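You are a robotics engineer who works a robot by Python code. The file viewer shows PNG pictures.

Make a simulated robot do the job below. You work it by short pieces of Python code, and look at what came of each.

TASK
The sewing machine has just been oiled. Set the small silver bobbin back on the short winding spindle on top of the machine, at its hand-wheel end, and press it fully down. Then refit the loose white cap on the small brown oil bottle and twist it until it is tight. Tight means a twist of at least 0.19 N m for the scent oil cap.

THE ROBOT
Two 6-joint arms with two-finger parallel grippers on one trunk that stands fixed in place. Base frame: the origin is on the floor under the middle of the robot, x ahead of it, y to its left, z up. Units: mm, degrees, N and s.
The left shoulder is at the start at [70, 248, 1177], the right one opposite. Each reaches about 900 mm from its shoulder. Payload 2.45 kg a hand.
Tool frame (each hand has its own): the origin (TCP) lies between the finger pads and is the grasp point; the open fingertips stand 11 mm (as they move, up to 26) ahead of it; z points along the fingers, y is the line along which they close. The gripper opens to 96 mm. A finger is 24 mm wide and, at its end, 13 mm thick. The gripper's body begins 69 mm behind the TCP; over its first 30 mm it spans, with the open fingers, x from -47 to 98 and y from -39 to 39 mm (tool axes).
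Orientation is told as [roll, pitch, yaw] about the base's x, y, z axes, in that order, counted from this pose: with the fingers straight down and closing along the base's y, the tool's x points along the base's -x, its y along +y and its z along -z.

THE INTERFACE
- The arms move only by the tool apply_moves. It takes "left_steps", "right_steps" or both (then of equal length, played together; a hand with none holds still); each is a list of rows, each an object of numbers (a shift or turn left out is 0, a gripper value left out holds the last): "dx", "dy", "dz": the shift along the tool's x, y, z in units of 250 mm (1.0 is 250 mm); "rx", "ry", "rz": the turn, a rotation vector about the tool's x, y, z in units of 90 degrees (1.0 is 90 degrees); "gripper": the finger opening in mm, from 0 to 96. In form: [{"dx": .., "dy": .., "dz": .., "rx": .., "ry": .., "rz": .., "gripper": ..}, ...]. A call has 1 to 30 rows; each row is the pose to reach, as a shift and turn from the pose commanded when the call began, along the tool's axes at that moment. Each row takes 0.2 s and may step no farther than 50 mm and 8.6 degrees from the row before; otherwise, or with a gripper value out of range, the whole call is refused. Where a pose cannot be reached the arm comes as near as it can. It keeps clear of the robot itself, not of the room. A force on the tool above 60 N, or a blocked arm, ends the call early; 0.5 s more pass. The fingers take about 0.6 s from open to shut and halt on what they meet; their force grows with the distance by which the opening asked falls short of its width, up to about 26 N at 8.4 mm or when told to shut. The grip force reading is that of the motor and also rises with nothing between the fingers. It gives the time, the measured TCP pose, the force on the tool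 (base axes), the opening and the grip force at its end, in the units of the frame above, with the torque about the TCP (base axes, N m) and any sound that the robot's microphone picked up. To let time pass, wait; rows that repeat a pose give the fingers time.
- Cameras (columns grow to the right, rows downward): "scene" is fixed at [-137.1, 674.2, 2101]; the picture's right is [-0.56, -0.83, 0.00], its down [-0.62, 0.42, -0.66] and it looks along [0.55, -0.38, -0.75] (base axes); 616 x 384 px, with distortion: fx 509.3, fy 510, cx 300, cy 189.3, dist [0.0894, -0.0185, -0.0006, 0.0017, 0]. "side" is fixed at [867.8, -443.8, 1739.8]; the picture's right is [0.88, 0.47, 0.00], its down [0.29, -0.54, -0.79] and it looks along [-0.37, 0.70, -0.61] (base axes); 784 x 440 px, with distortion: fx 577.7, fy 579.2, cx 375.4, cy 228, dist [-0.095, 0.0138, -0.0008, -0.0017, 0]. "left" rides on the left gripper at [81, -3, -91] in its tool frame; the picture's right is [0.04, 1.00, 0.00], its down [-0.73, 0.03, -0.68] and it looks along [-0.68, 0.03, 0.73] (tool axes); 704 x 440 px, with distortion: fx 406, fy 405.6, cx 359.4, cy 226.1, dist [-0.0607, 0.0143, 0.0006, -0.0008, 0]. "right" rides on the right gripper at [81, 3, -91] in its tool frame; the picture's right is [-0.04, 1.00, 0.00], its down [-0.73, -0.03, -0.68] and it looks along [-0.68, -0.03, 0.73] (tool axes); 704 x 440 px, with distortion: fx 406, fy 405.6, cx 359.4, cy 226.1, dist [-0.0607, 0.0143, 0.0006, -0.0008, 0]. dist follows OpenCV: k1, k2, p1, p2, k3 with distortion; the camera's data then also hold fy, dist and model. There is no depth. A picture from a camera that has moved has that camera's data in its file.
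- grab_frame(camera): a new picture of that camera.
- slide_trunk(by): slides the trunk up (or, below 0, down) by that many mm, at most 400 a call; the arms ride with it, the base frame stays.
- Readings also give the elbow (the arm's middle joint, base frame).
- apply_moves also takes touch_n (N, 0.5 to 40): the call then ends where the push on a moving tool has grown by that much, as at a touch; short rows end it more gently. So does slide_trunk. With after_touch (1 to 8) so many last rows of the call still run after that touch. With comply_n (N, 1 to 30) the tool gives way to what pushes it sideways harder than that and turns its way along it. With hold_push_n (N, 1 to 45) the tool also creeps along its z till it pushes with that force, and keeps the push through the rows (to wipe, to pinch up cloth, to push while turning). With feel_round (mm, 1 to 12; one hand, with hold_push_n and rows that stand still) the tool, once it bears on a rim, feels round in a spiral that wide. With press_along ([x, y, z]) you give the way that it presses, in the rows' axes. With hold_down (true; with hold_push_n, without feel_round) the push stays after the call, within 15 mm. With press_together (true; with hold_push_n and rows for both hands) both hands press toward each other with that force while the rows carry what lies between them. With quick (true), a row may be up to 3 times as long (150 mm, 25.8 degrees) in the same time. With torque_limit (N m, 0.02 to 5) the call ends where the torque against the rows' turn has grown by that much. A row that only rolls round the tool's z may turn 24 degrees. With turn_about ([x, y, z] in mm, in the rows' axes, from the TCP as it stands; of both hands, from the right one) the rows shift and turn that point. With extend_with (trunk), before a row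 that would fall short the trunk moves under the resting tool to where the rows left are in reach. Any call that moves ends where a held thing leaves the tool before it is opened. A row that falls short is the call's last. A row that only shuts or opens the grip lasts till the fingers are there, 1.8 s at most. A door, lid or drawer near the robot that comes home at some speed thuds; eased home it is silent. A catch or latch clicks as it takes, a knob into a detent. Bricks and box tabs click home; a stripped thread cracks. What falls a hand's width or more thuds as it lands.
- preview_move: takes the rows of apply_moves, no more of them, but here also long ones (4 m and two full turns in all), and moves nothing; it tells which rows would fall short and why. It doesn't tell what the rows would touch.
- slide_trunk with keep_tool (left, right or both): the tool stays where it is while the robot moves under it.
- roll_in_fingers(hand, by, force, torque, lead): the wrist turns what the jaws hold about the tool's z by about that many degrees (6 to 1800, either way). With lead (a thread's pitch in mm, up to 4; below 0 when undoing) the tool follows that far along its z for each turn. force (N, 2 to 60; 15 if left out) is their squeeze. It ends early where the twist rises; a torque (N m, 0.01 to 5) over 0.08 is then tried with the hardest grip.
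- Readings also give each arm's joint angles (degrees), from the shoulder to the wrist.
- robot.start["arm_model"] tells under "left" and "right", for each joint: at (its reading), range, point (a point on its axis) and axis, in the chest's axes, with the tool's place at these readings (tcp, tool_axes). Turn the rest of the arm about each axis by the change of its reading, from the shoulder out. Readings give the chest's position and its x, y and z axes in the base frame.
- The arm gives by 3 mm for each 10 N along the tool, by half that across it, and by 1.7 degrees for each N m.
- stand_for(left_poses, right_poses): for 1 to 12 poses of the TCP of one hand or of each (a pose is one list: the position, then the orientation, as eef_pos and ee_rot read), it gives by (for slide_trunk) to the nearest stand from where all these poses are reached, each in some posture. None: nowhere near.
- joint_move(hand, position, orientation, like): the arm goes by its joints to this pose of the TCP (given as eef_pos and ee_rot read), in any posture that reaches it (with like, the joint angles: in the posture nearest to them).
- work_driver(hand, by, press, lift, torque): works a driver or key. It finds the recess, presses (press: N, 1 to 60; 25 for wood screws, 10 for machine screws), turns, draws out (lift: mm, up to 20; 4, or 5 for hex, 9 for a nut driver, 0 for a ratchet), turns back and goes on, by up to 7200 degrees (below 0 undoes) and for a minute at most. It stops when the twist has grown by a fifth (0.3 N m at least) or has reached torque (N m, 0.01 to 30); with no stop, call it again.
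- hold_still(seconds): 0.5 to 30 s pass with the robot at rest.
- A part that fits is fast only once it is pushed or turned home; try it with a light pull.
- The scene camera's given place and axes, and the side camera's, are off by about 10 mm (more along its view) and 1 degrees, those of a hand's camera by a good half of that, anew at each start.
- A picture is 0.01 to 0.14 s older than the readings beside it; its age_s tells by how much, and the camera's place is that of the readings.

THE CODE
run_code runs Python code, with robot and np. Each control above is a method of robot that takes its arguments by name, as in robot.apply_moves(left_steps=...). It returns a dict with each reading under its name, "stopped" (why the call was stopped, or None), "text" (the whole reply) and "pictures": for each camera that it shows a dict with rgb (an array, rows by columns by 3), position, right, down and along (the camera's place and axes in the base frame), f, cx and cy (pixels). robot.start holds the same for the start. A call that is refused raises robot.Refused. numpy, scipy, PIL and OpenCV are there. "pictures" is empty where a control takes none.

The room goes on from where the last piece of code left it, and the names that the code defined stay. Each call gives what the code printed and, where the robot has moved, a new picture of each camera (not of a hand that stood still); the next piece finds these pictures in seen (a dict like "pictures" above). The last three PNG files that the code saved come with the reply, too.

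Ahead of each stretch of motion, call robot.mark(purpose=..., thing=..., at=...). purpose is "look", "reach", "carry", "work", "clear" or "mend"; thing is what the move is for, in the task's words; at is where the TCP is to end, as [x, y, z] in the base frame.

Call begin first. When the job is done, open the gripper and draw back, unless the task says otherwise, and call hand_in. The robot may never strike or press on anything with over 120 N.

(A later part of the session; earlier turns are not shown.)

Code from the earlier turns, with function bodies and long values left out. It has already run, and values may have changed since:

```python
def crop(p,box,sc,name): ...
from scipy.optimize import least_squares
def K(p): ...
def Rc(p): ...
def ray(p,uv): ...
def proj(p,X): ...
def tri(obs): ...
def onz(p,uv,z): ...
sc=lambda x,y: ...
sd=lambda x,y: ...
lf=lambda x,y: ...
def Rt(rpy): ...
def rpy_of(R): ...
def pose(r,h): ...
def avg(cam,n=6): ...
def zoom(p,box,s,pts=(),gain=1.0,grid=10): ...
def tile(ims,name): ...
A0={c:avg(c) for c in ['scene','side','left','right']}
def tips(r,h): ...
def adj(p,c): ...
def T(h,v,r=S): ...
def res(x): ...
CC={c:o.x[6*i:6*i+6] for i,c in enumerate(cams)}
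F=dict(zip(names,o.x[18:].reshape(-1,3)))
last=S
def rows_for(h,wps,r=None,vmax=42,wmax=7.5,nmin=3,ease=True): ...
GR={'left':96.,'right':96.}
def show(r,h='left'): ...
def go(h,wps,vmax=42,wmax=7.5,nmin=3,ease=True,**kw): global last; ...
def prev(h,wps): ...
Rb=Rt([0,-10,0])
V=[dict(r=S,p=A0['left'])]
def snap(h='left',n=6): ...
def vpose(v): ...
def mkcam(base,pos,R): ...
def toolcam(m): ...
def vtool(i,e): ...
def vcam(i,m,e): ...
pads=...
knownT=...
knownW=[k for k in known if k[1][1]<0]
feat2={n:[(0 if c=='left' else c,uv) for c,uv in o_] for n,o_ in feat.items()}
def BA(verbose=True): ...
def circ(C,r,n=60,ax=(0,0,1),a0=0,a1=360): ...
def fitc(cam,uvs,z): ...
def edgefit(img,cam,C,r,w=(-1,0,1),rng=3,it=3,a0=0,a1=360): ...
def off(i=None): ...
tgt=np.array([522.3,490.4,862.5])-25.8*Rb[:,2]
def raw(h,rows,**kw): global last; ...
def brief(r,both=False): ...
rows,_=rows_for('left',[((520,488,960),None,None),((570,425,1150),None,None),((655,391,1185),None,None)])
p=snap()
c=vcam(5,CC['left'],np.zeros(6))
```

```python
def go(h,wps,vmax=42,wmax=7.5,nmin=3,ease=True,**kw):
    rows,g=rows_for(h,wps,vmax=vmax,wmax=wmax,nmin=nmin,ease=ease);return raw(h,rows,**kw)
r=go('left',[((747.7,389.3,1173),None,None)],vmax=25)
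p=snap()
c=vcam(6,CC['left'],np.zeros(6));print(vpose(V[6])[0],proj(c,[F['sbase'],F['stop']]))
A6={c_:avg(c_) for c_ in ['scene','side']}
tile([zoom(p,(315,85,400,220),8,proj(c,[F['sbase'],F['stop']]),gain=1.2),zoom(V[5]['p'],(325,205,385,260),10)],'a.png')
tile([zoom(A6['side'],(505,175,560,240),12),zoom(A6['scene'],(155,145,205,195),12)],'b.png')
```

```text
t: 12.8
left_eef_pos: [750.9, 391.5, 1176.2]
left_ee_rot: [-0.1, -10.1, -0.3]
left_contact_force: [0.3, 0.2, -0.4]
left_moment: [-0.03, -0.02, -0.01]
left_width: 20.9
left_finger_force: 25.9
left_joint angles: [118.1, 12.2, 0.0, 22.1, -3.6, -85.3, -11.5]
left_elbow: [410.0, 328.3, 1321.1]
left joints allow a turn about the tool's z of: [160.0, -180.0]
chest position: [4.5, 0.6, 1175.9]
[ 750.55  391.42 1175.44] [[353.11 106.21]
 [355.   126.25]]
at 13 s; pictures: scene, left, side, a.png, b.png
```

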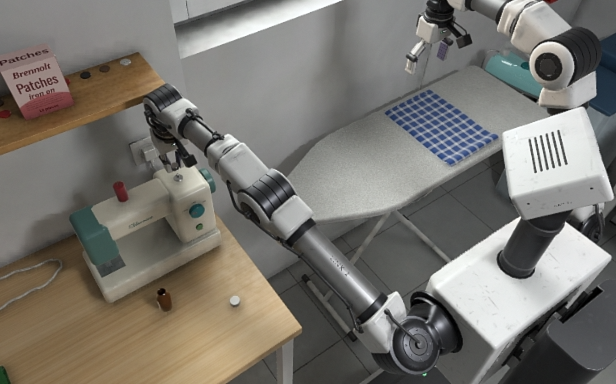

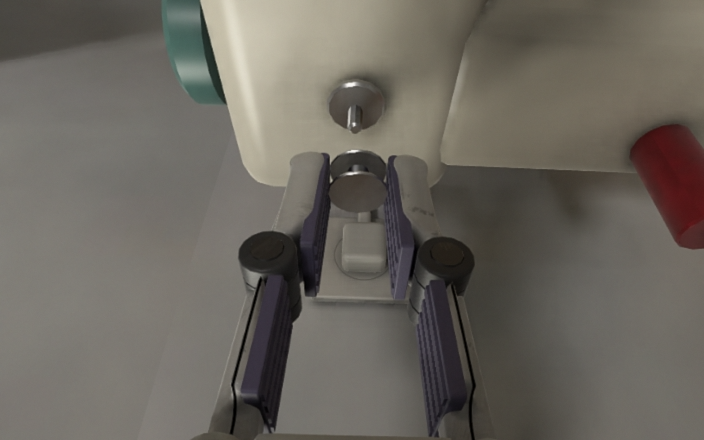

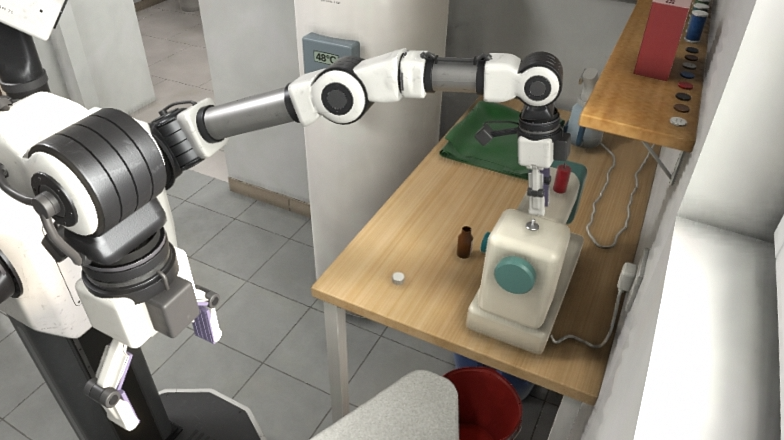

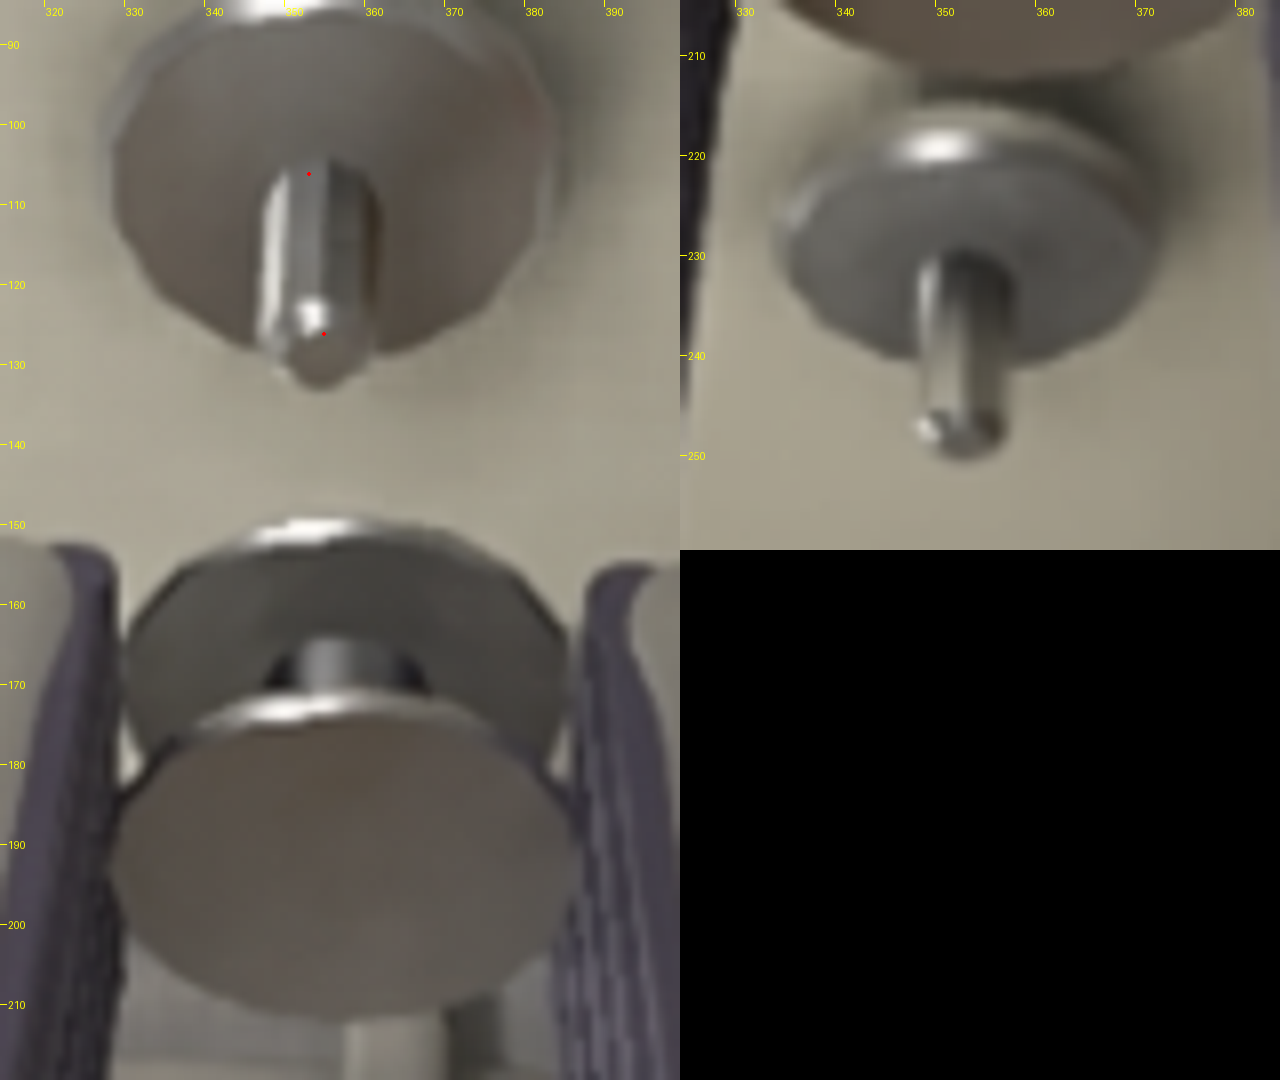

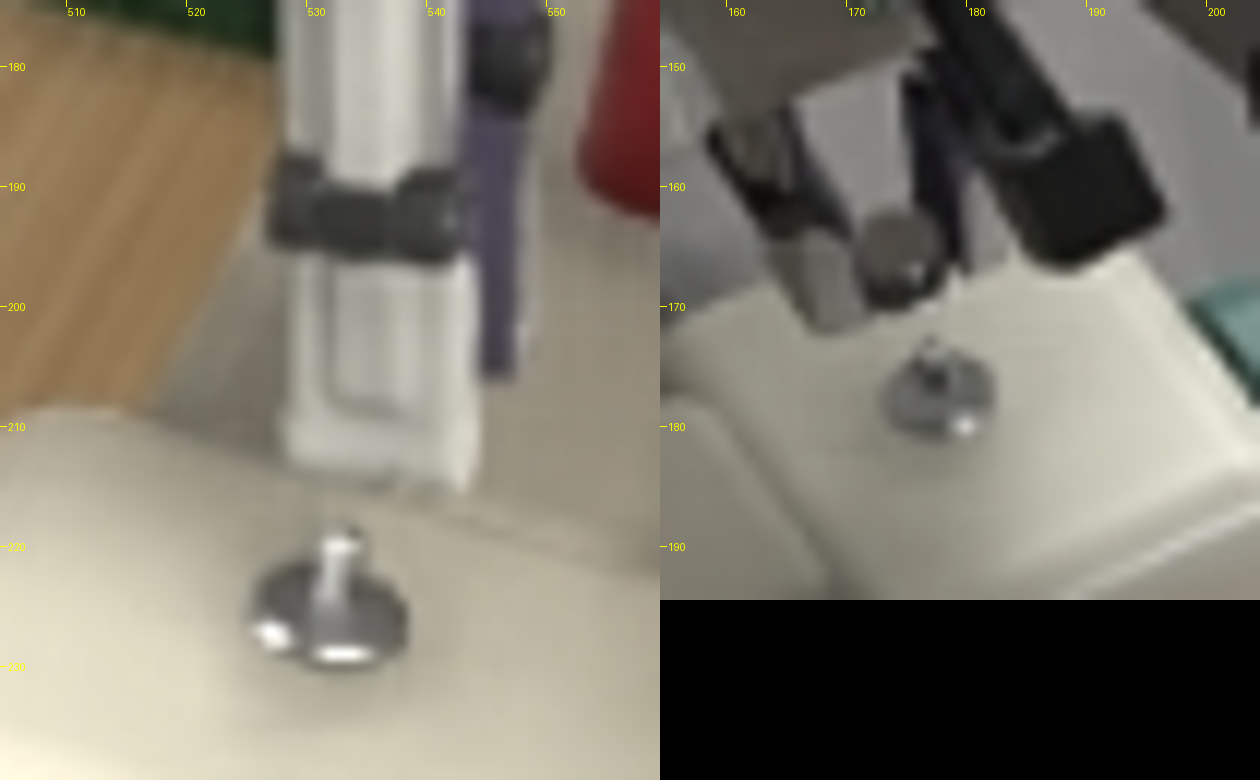

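```python
for i in(3,4):
    c=vcam(i,CC['left'],np.zeros(6))
    C,rr,e,uv=edgefit(V[i]['p']['rgb'],c,F['cap'],12.7,w=(0,0,1),a0=-60,a1=190);print('cap',i,C,rr,e);feat2['cap'].append((i,tuple(proj(c,C)[0])))
c=vcam(3,CC['left'],np.zeros(6));C,rr,e,uv=edgefit(V[3]['p']['rgb'],c,F['bob'],10,w=(-.8,0,1),a0=-105,a1=105);print(C,rr,e,proj(c,C));feat2['bob'].append((3,tuple(proj(c,C)[0])))
c=vcam(4,CC['left'],np.zeros(6));C,rr,e=fitc(c,[(328.2,192),(387.4,193),(357.5,212.2),(358,173.3)],F['bob'][2]);print(C,rr,e,proj(c,C));bobuv=tuple(proj(c,C)[0]);feat2['bob'].append((4,bobuv))
feat2['stop']=[('scene',(177.3,173.3)),('side',(533,219.3)),(5,(352.8,248.3)),(6,(354.3,129))]
feat2['sbase']=[('scene',(177.8,177.2)),('side',(532,225.3))]
for i,uvs in((5,[(334.5,230),(371.5,230.5),(353,220),(344,240),(362,240.2)]),(6,[(328.3,106),(383,108),(356,86),(340,125),(370,125.7)])):
    c=vcam(i,CC['left'],np.zeros(6));C,rr,e=fitc(c,uvs,F['sbase'][2]);print(i,C,rr,e,proj(c,C));feat2['sbase'].append((i,tuple(proj(c,C)[0])))
tile([zoom(V[5]['p'],(310,260,410,345),7),zoom(V[6]['p'],(300,210,420,315),6)],'a.png')
tile([zoom(V[5]['p'],(285,0,420,110),5),zoom(V[0]['p'],(450,90,535,165),8)],'b.png')
tile([zoom(V[5]['p'],(540,230,620,345),5),zoom(V[0]['p'],(600,230,660,295),7),zoom(V[0]['p'],(415,270,500,340),6)],'c.png')
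```

```text
cap 3 [491.22 398.55 872.07] 12.637417410800722 0.17387169609055472
cap 4 [491.71 398.45 872.07] 12.644962398002127 0.1750660579129146
[519.84 490.   870.58] 9.837307756015626 0.04646953980857604 [[357.61 194.19]]
[520.81 490.29 870.58] 9.84443376934169 0.12256200537326523 [[357.79 193.79]]
5 [ 749.35  389.94 1112.65] 10.821955085824287 0.14098501834199162 [[352.88 231.08]]
6 [ 751.24  389.75 1112.65] 10.622155360692632 0.22225765322500876 [[355.23 108.49]]
at 13 s; pictures: a.png, b.png, c.png
```

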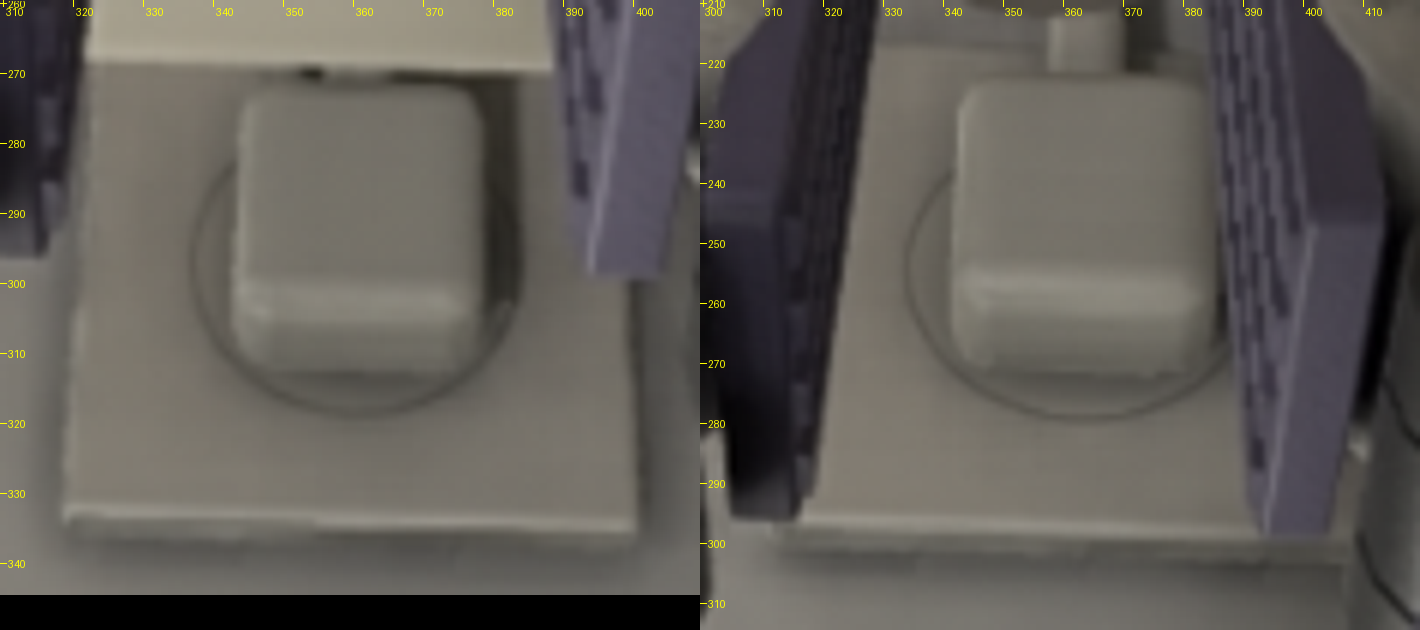

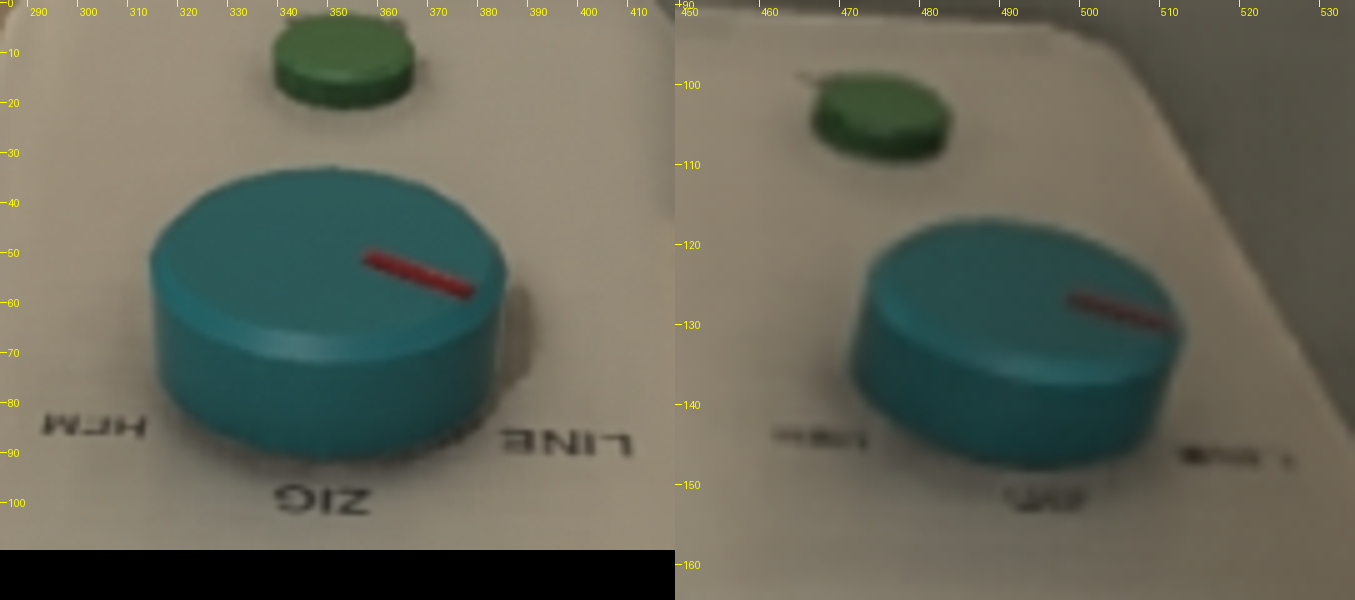

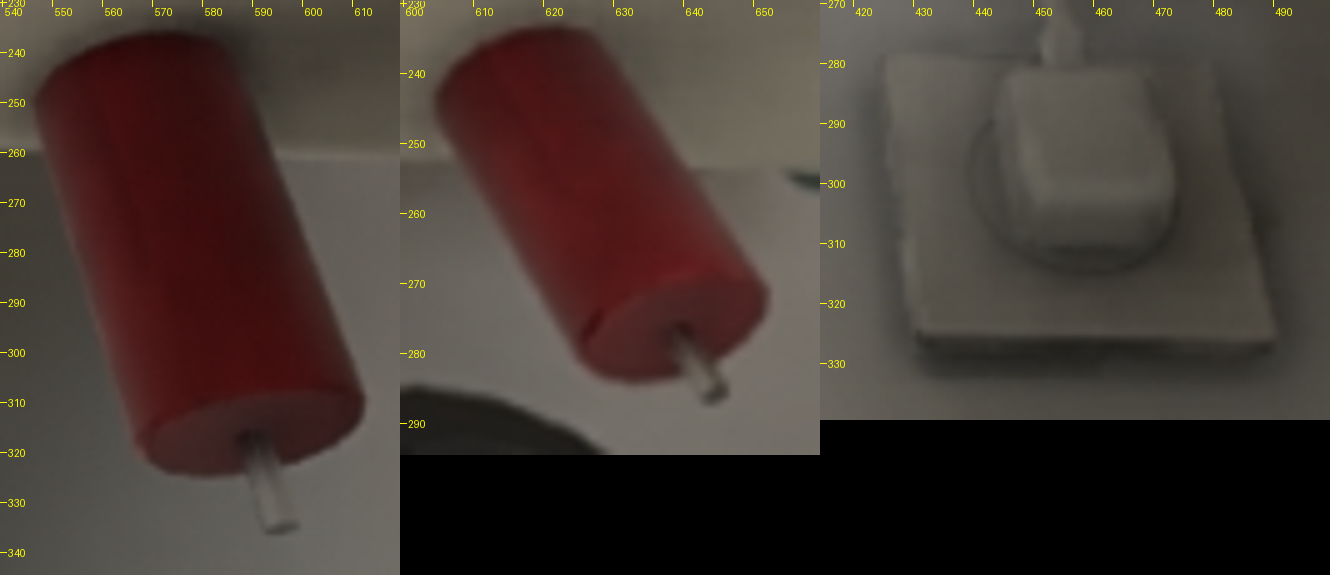

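```python
feat2['green']=[('scene',sc(418,461)),(0,(475.5,102.8)),(1,(193,382)),(5,(353.2,9.2))]
feat2['red']=[(0,(505,128.4)),(5,(368.2,54.5))]
feat2['zig']=[(0,(495.7,151.7)),(5,(349,99.5))]
feat2['pin']=[(0,(644.3,286)),(5,(595.8,335.2))]
feat2['spool']=[('scene',(118,184.5)),('side',(563.5,168)),(0,(638.8,276.2)),(5,(589.7,316.2))]
feat2['sockL']=[(0,(430.3,324.3)),(5,(318.3,333.5)),(6,(311.5,296.7))]
feat2['sockR']=[(0,(490.3,326.2)),(5,(400.3,335.4))]
feat2['sockring']=[(0,(458.8,314.5)),(5,(360,318.8)),(6,(363.3,279))]
for n in feat2:
    if n not in F:F[n]=tri([(vcam(i,CC['left'],np.zeros(6)),uv) for i,uv in feat2[n]])[0]
held=[]  # (feature, view where gripped, view now, fixed cam, uv)
held.append(('bob',4,6,'scene',(174.2,164.8)))
vert=[('sbase','stop'),('mouth','botbase')]
def BA(show=None):
    names=list(feat2);nv=len(V);ops=list(pads);no=len(ops)
    def unpack(x):
        k=18+6*nv;return x[:6],x[6:12],x[12:18],x[18:k].reshape(nv,6),x[k:k+2],x[k+2:k+2+3*no].reshape(no,3),x[k+2+3*no:].reshape(-1,3)
    def res(x):
        a,b,m,E,(w,L),tz,X=unpack(x);XX=dict(zip(names,X))
        C={'scene':adj(A0['scene'],a),'side':adj(A0['side'],b)};C.update({i:vcam(i,m,E[i]) for i in range(nv)});r=[]
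        TT=[vtool(i,E[i]) for i in range(nv)]
        ob={c:[] for c in C}
        for c,Y,uv in knownW:ob[c].append((Y,uv,1.))
        for c,i,t,uv in knownT:ob[c].append((TT[i][0]+TT[i][1]@np.array(t),uv,.7))
        for n,i,j,c,uv in held:ob[c].append((TT[j][0]+TT[j][1]@TT[i][1].T@(XX[n]-TT[i][0]),uv,.4))
        for n,Y in XX.items():
            for c,uv in feat2[n]:ob[c].append((Y,uv,.4 if n in('stop','sbase','bob','cap','mouth') else .7))
        for c,l in ob.items():
            if l:r+=list(((proj(C[c],[q[0] for q in l])-np.array([q[1] for q in l]))/np.array([q[2] for q in l])[:,None]).ravel())
        tc=toolcam(m)
        for op,(z,d1,d2) in zip(ops,tz):
            Y=[(sx*w/2,sy*(op+dd)/2,zz) for zz,dd in((z,d1),(z-L,d2)) for sy in(-1,1) for sx in(1,-1)]
            r+=list(((proj(tc,Y)-np.array(pads[op]))/1.2).ravel())+[d1/1.,d2/3]
        r+=[(tz[0,0]-11)/.4,(w-24)/.7]
        for n1,n2 in vert:r+=list((XX[n1]-XX[n2])[:2]/.3)
        r+=list(x[:18]/np.array([10,10,15,1,1,1]*2+[5,5,8,.6,.6,.6]))+list((E/np.array([.6,.6,.6,.1,.1,.1])).ravel());return np.array(r)
    x0=np.r_[CC['scene'],CC['side'],CC['left'],np.zeros(6*nv),24,42,[11,0,0]+[25,0,2]*(no-1),np.array([F[n] for n in names]).ravel()]
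    o=least_squares(res,x0,loss='soft_l1',f_scale=1.5,max_nfev=25,x_scale='jac',ftol=1e-5);a,b,m,E,wl,tz,X=unpack(o.x);sdv=unpack(np.sqrt(np.diag(np.linalg.inv(o.jac.T@o.jac))))
    CC.update(scene=a,side=b,left=m,E=E);F.update(zip(names,X))
    print('cost',o.cost,'\nmount',m,sdv[2],'pad',wl,tz.tolist(),'\n',E[-4:])
    for n,s in zip(names,sdv[-1]):
        if show is None or n in show:print(n,F[n],s)
import functools,time
_vp=vpose;_c={}
def vpose(v):
    if id(v) not in _c:_c[id(v)]=_vp(v)
    return _c[id(v)]
t0=time.time();BA(['bob','cap','mouth','sbase','stop']);print(time.time()-t0)
p4,R4=vtool(4,CC['E'][4]);bt=R4.T@(F['bob']-[0,0,11]-p4);bax=R4.T@[0,0,1.]
p6,R6=vtool(6,CC['E'][6]);print(bt,'bobbin bottom',p6+R6@bt,'axis',R6@bax,'to tip',F['stop']-(p6+R6@bt),'to base',F['sbase']-(p6+R6@bt))
```

```text
cost 26.692528342932214 
mount [ 1.72 -4.82 -4.85 -0.01 -0.41 -0.16] [0.34 0.56 0.85 0.18 0.14 0.1 ] pad [24.2  42.36] [[10.90435230247716, 0.30744206149815206, 3.237820176658672], [24.835119667081702, 0.09807609933592411, 3.669289697422141], [25.90609756916665, 0.2469701717184015, 3.770094240407083]] 
 [[ 0.25  0.27  0.18  0.03 -0.01 -0.02]
 [-0.01  0.02 -0.32 -0.02  0.01  0.02]
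 [-0.03 -0.09  0.3   0.02  0.03  0.02]
 [-0.21  0.02  0.   -0.   -0.03 -0.03]]
cap [489.92 397.55 872.23] [0.82 0.63 0.87]
bob [519.83 490.26 870.42] [0.92 0.35 0.91]
mouth [584.96 548.98 933.85] [0.93 0.95 1.31]
sbase [ 749.8   389.66 1113.07] [0.73 0.44 0.85]
stop [ 749.78  389.66 1125.87] [0.74 0.44 0.8 ]
2.6245522499084473
[ 3.63  0.15 28.79] bobbin bottom [ 751.81  391.55 1146.46] axis [-0.  0.  1.] to tip [ -2.03  -1.89 -20.59] to base [ -2.01  -1.89 -33.38]
at 13 s; pictures: none, as the robot has not moved
```

```python
def rel(h,d,n=3,g=None,**kw):
    p0,R=pose(last,h);d=R.T@np.array(d,float)/250
    rows=[dict(dx=float(d[0]*k/n),dy=float(d[1]*k/n),dz=float(d[2]*k/n)) for k in range(1,n+1)]
    if g is not None:
        for k,w in enumerate(rows):w['gripper']=float(GR[h]+(g-GR[h])*(k+1)/n)
    return raw(h,rows,**kw)
r=rel('left',(-1.6,-1.6,-16),4,touch_n=3)
p=snap()
c=vcam(7,CC['left'],np.zeros(6));p7,R7=vpose(V[7]);print(p7,F['stop']-(p7+R7@bt))
A7={c_:avg(c_) for c_ in ['scene','side']}
tile([zoom(p,(315,90,400,220),8,proj(c,np.vstack([circ(F['sbase'],10.7),F['stop']])),gain=1.2),zoom(A7['scene'],(155,145,205,195),12)],'a.png')
```

```text
t: 14.7
left_eef_pos: [744.6, 388.7, 1158.9]
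left_ee_rot: [-0.1, -10.1, -0.2]
left_contact_force: [-0.1, -0.4, 0.1]
left_moment: [0.01, 0.01, -0.01]
left_width: 20.9
left_finger_force: 26.0
left_joint angles: [122.0, 12.4, 0.0, 33.2, -4.6, -78.1, -10.8]
left_elbow: [399.0, 330.4, 1346.2]
left joints allow a turn about the tool's z of: [160.0, -180.0]
chest position: [4.5, 0.5, 1175.9]
[ 745.38  389.15 1158.87] [ 2.94  0.41 -4.02]
at 15 s; pictures: scene, left, side, a.png
```

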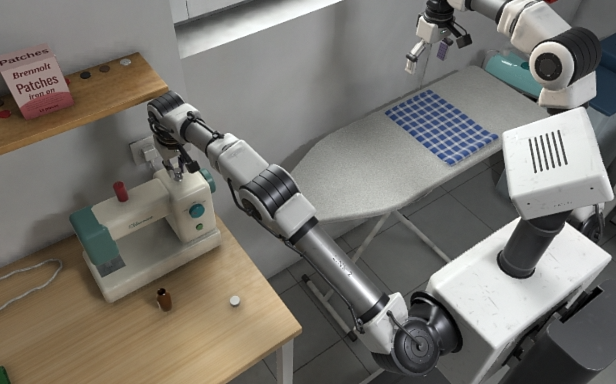

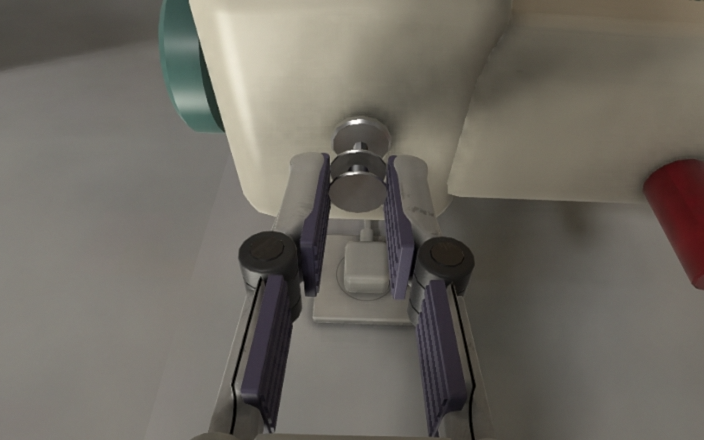

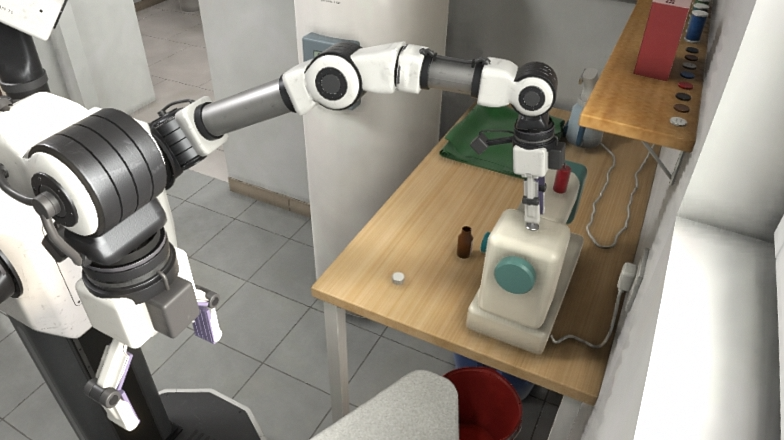

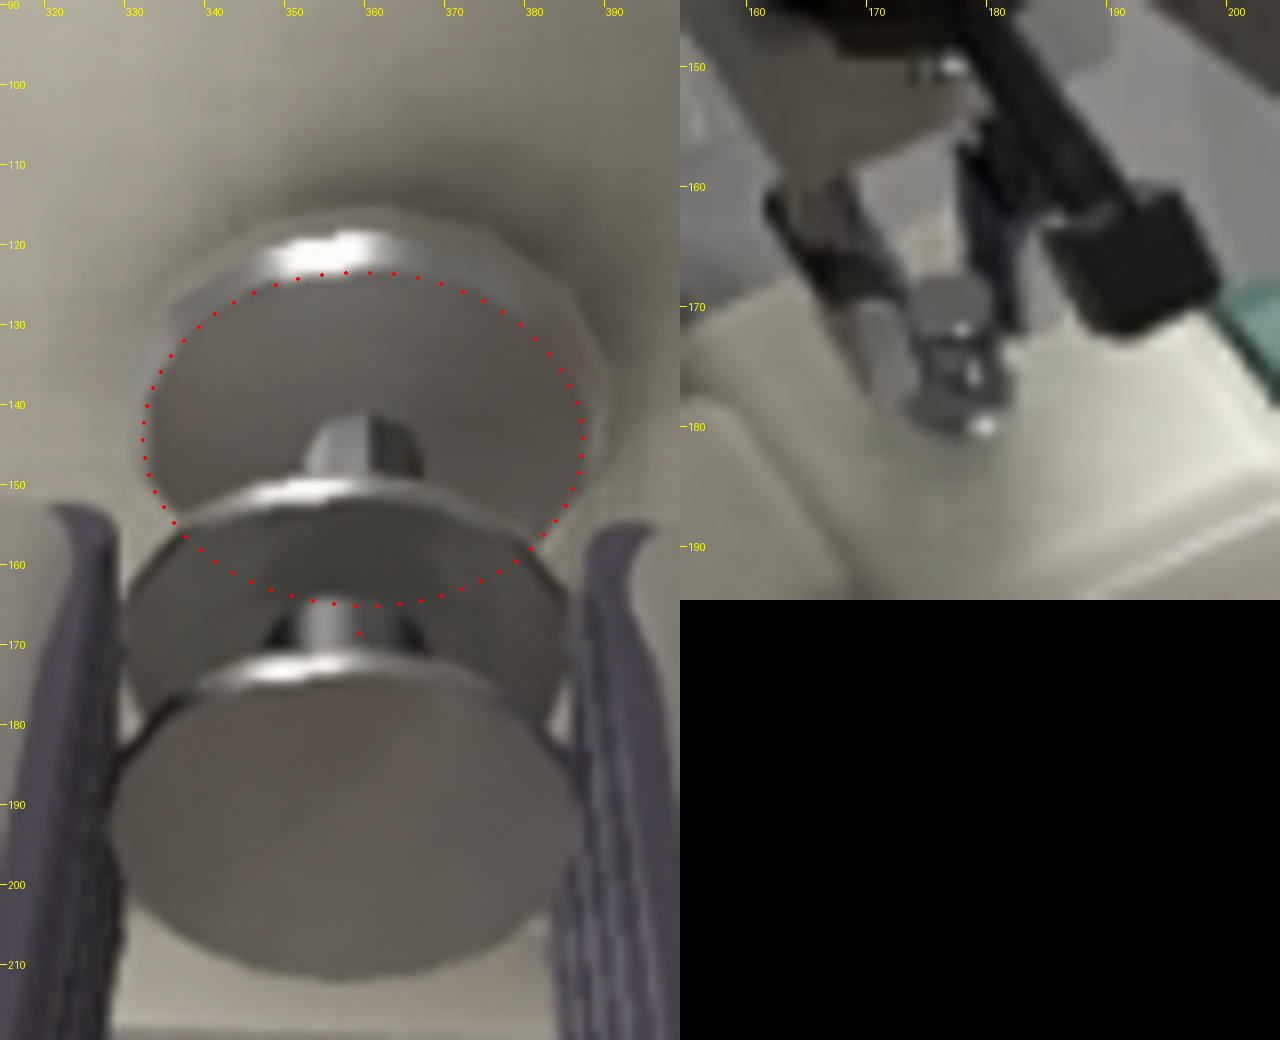

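```python
c=vcam(7,CC['left'],np.zeros(6))
C,rr,e=fitc(c,[(332.7,144),(387.6,145),(360,123.4),(336.5,155),(381,157.5)],F['sbase'][2]);print(C,rr,proj(c,C))
feat2['sbase'].append((7,tuple(proj(c,C)[0])));held.append(('bob',4,7,'scene',(176.9,170)))
BA(['sbase','stop'])
p4,R4=vtool(4,CC['E'][4]);bt=R4.T@(F['bob']-[0,0,11]-p4)
p7,R7=vtool(7,CC['E'][7]);d=F['stop']-(p7+R7@bt);print(d)
r=rel('left',(d[0],d[1],-2),3,touch_n=2)
p=snap()
c=vcam(8,CC['left'],np.zeros(6));p8,R8=vpose(V[8]);print(p8,F['stop']-(p8+R8@bt))
A8={c_:avg(c_) for c_ in ['scene','side']}
tile([zoom(p,(315,90,400,220),8,proj(c,np.vstack([circ(F['sbase'],10.7),F['stop']])),gain=1.2),zoom(A8['scene'],(155,145,205,195),12)],'a.png')
```

```text
[ 749.69  389.7  1113.07] 10.672155332479145 [[359.97 145.28]]
cost 26.752576316264964 
mount [ 1.72 -4.8  -4.87 -0.   -0.41 -0.16] [0.33 0.54 0.84 0.17 0.14 0.1 ] pad [24.2  42.37] [[10.901419793633732, 0.31720699493191673, 3.242979894851412], [24.834017849897265, 0.10318149529746132, 3.672873622509124], [25.905296553735862, 0.25104936687641094, 3.7731673994107986]] 
 [[-0.02  0.02 -0.32 -0.02  0.01  0.02]
 [-0.04 -0.08  0.28  0.02  0.03  0.02]
 [-0.22  0.03 -0.02 -0.   -0.02 -0.03]
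 [ 0.03 -0.04  0.05  0.   -0.    0.  ]]
sbase [ 749.79  389.67 1113.05] [0.72 0.37 0.82]
stop [ 749.76  389.67 1125.85] [0.72 0.38 0.79]
[ 2.93  0.46 -4.13]
t: 15.5
left_eef_pos: [748.6, 390.4, 1157.3]
left_ee_rot: [-0.1, -10.1, -0.3]
left_contact_force: [0.2, 0.0, 0.4]
left_moment: [0.0, 0.02, -0.01]
left_width: 20.9
left_finger_force: 26.5
left_joint angles: [120.8, 12.3, 0.0, 31.1, -4.3, -79.0, -10.9]
left_elbow: [399.4, 327.7, 1342.7]
left joints allow a turn about the tool's z of: [160.0, -180.0]
chest position: [4.5, 0.6, 1175.9]
[ 749.15  389.95 1156.87] [-0.79 -0.38 -2.08]
at 16 s; pictures: scene, left, side, a.png
```

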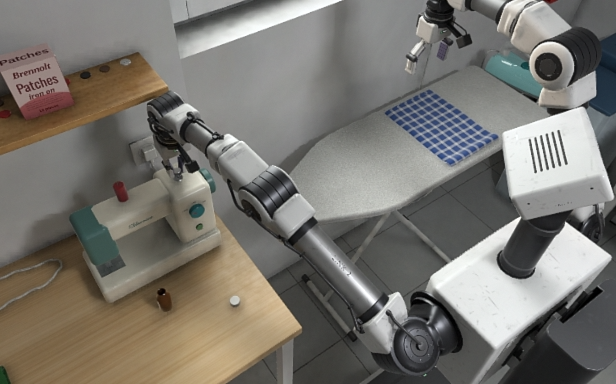

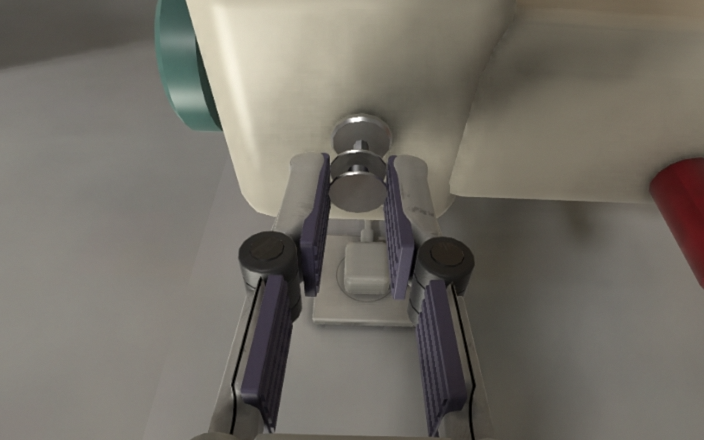

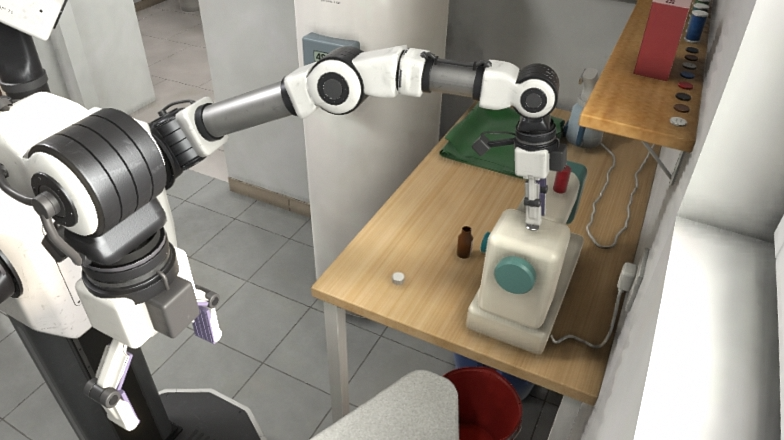

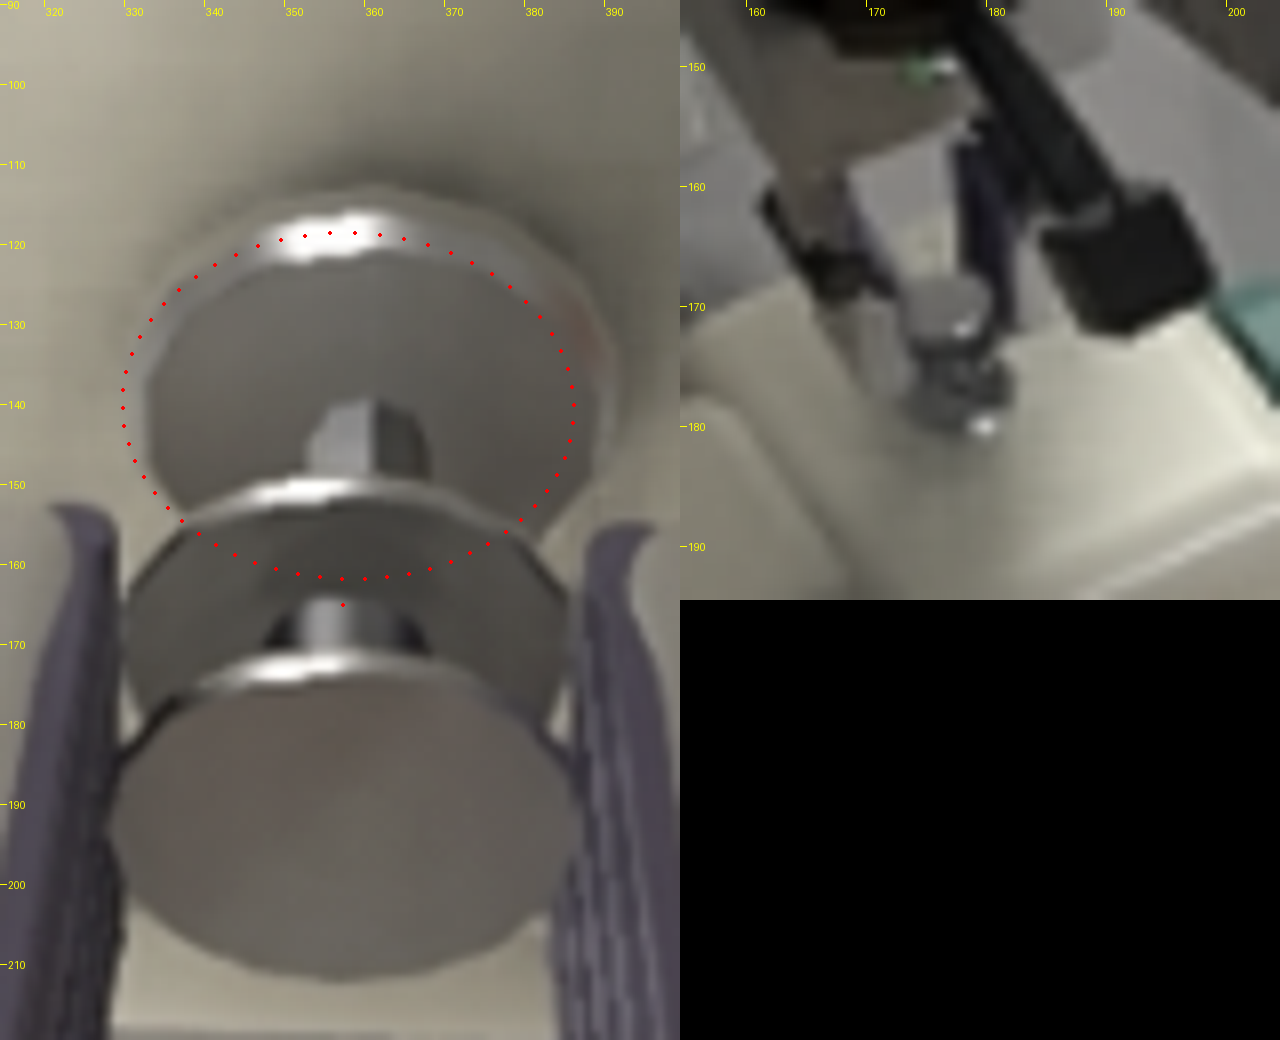

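```python
def relp(h,ds,**kw):
    p0,R=pose(last,h);rows=[]
    for d in ds:
        q=R.T@np.array(d[:3],float)/250;w=dict(dx=float(q[0]),dy=float(q[1]),dz=float(q[2]))
        if len(d)>3:w['gripper']=float(d[3])
        rows.append(w)
    return raw(h,rows,**kw)
robot.mark(purpose='carry',thing='small silver bobbin onto the winding spindle',at=[748.5,390,1142])
r=relp('left',[(.3,.6,-.7)]+[(.4,.6,-z) for z in np.arange(2,17,1.5)],touch_n=3)
def chk():
    global p
    p=snap();i=len(V)-1
    c=vcam(i,CC['left'],np.zeros(6));pp,RR=vpose(V[i]);print(i,pp,'disc - bobbin bottom',F['sbase']-(pp+RR@bt))
    tile([zoom(p,(315,110,400,230),7,proj(c,np.vstack([circ(F['sbase'],10.7,20),F['stop']])),gain=1.2),zoom(avg('scene'),(160,150,195,195),11),zoom(avg('side'),(513,195,553,240),11)],'a.png')
chk()
```

```text
t: 18.3
left_eef_pos: [749.5, 390.0, 1143.3]
left_ee_rot: [0.0, -10.0, -0.3]
left_contact_force: [-1.3, 1.2, -1.2]
left_moment: [0.06, 0.0, 0.02]
left_width: 20.9
left_finger_force: 25.4
left_joint angles: [121.0, 12.5, 0.0, 33.9, -4.5, -76.4, -10.8]
left_elbow: [402.4, 329.9, 1340.7]
left joints allow a turn about the tool's z of: [160.0, -180.0]
chest position: [4.1, 0.6, 1175.8]
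heard: snap
stopped in row 11 (left hand): the force on the tool changed by as much as was asked; the commanded pose now lies on the row's line, as far along as the tool got
9 [ 749.06  390.03 1142.58] disc - bobbin bottom [-0.64 -0.52 -0.59]
at 18 s; pictures: scene, left, side, a.png
```

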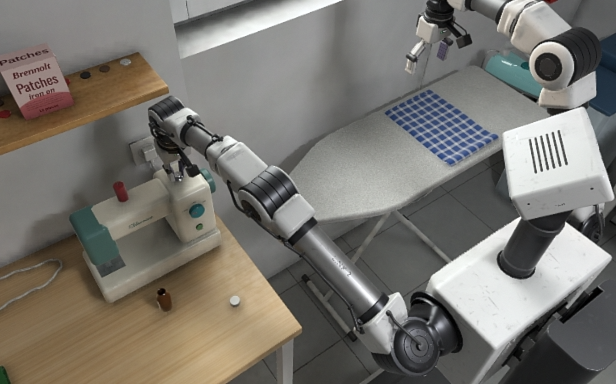

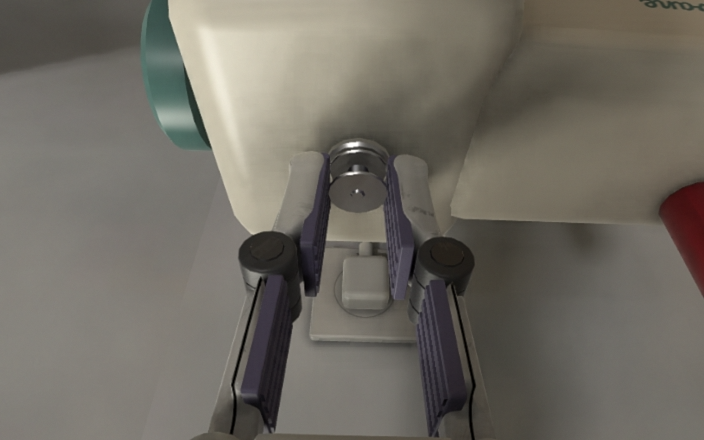

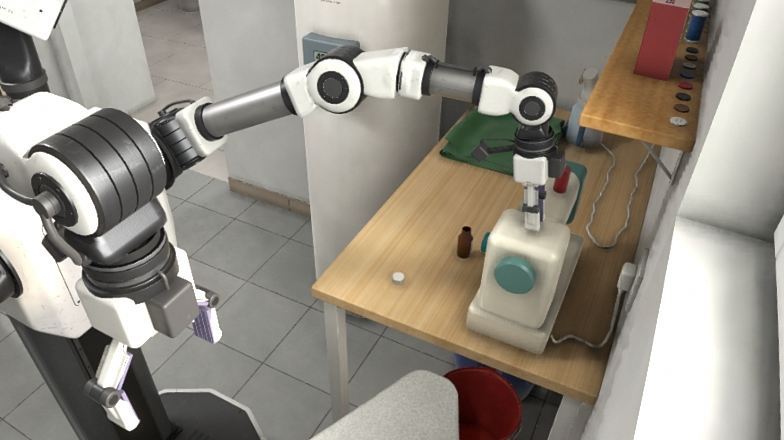

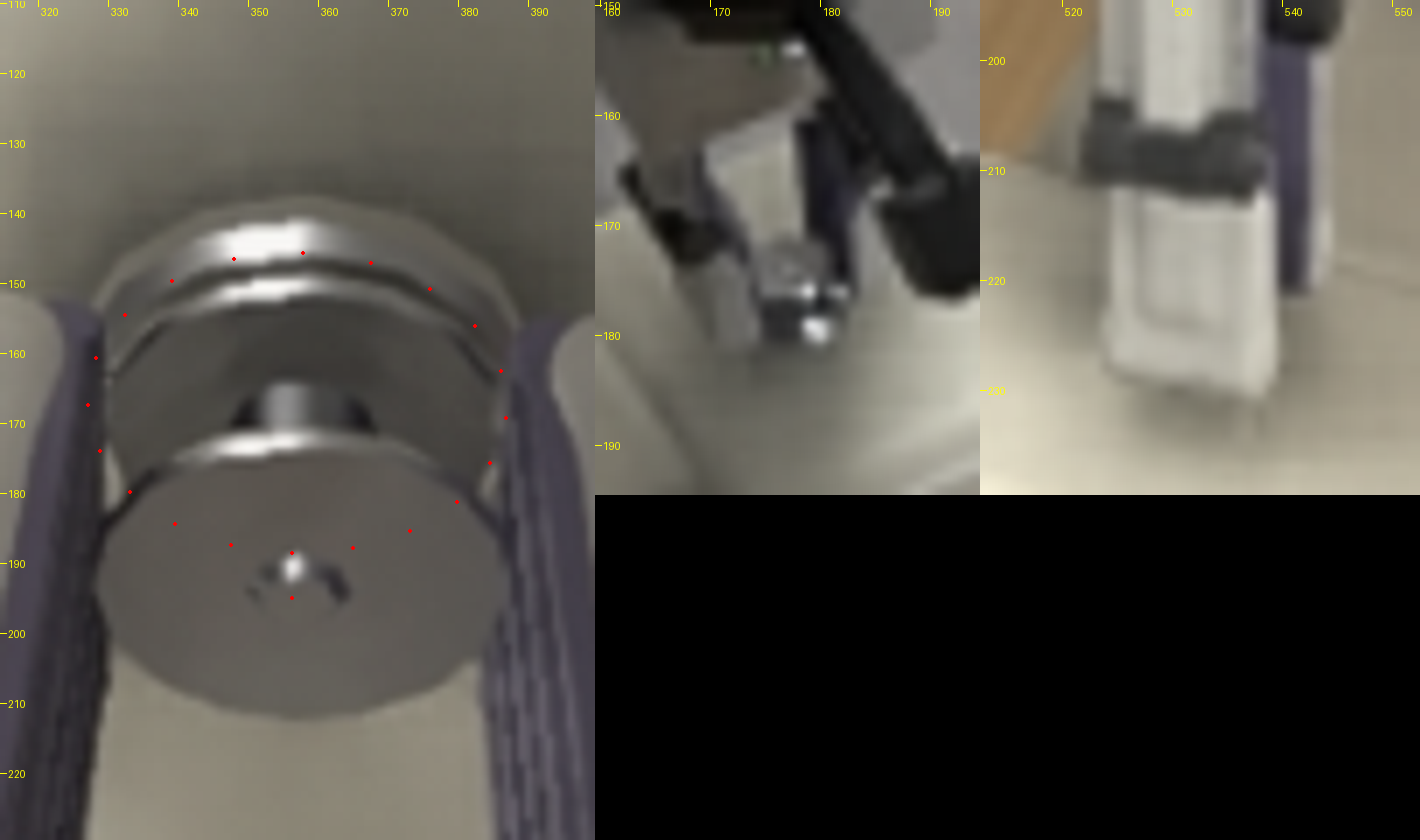

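```python
robot.mark(purpose='work',thing='press the small silver bobbin fully down',at=[749,390,1141])
r=relp('left',[(0,0,-z) for z in (1,2,3,4,5)],touch_n=10)
chk()
```

```text
t: 20.1
left_eef_pos: [749.4, 389.8, 1143.2]
left_ee_rot: [0.2, -10.2, -0.1]
left_contact_force: [-1.1, 1.0, 2.2]
left_moment: [0.06, 0.04, 0.02]
left_width: 20.9
left_finger_force: 26.2
left_joint angles: [121.1, 12.5, 0.0, 34.3, -4.7, -76.0, -10.7]
left_elbow: [397.3, 331.1, 1336.9]
left joints allow a turn about the tool's z of: [160.0, -180.0]
chest position: [3.9, 0.6, 1175.8]
stopped in row 5 (left hand): the force on the tool changed by as much as was asked; the commanded pose now lies on the row's line, as far along as the tool got
10 [ 748.71  389.71 1143.39] disc - bobbin bottom [-0.42 -0.29 -1.4 ]
at 20 s; pictures: scene, side, a.png
```

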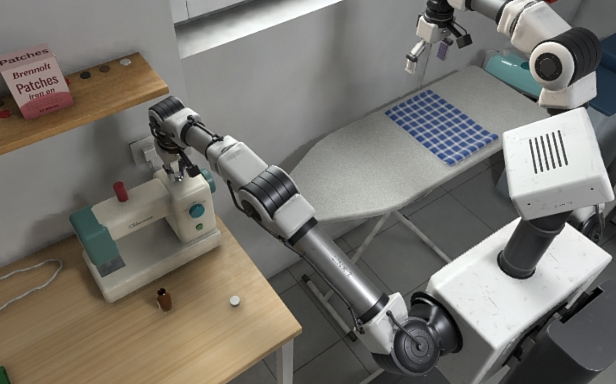

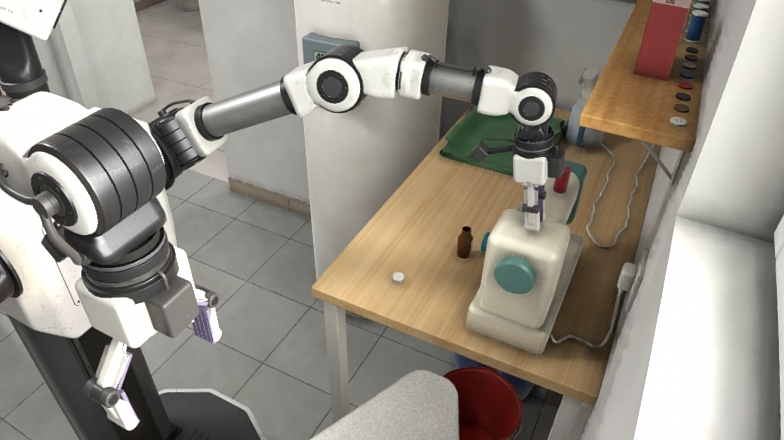

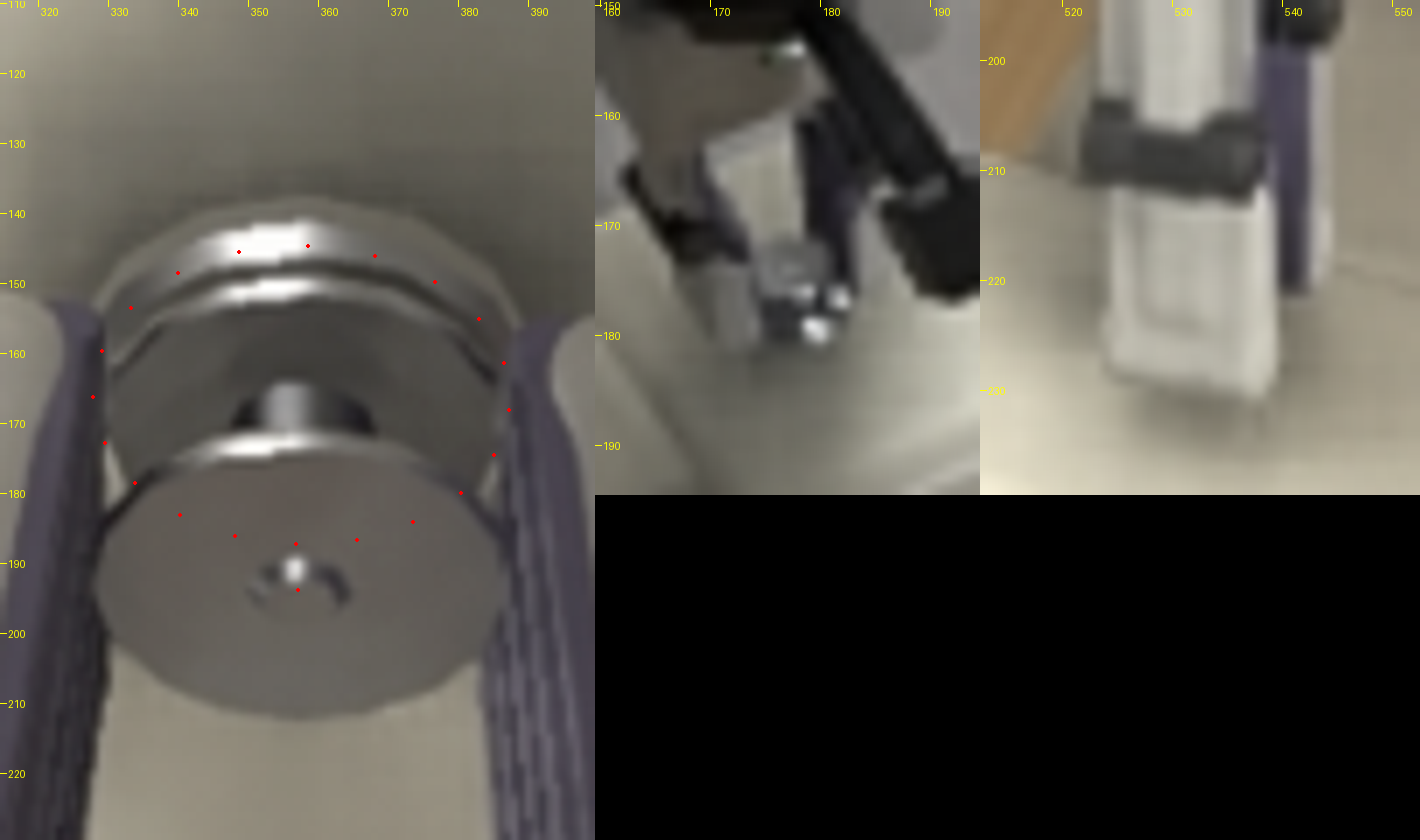

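```python
robot.mark(purpose='work',thing='light pull on the small silver bobbin',at=[749,390,1144])
r=relp('left',[(0,0,.6),(0,0,1.2),(0,0,1.2),(0,0,1.2),(0,0,1.2)])
chk()
```

```text
t: 21.2
left_eef_pos: [749.6, 389.8, 1143.3]
left_ee_rot: [0.3, -9.8, -0.2]
left_contact_force: [-4.7, 1.3, -0.8]
left_mean force: [-3.9, 1.25, -1.3]
left_moment: [0.15, 0.07, -0.01]
left_width: 20.9
left_finger_force: 26.3
left_joint angles: [120.6, 12.3, 0.0, 33.3, -4.7, -76.9, -10.7]
left_elbow: [403.9, 329.1, 1337.3]
left joints allow a turn about the tool's z of: [160.0, -180.0]
chest position: [3.8, 0.9, 1175.9]
11 [ 749.59  389.76 1143.34] disc - bobbin bottom [-1.08 -0.38 -1.34]
at 21 s; pictures: scene, side, a.png
```

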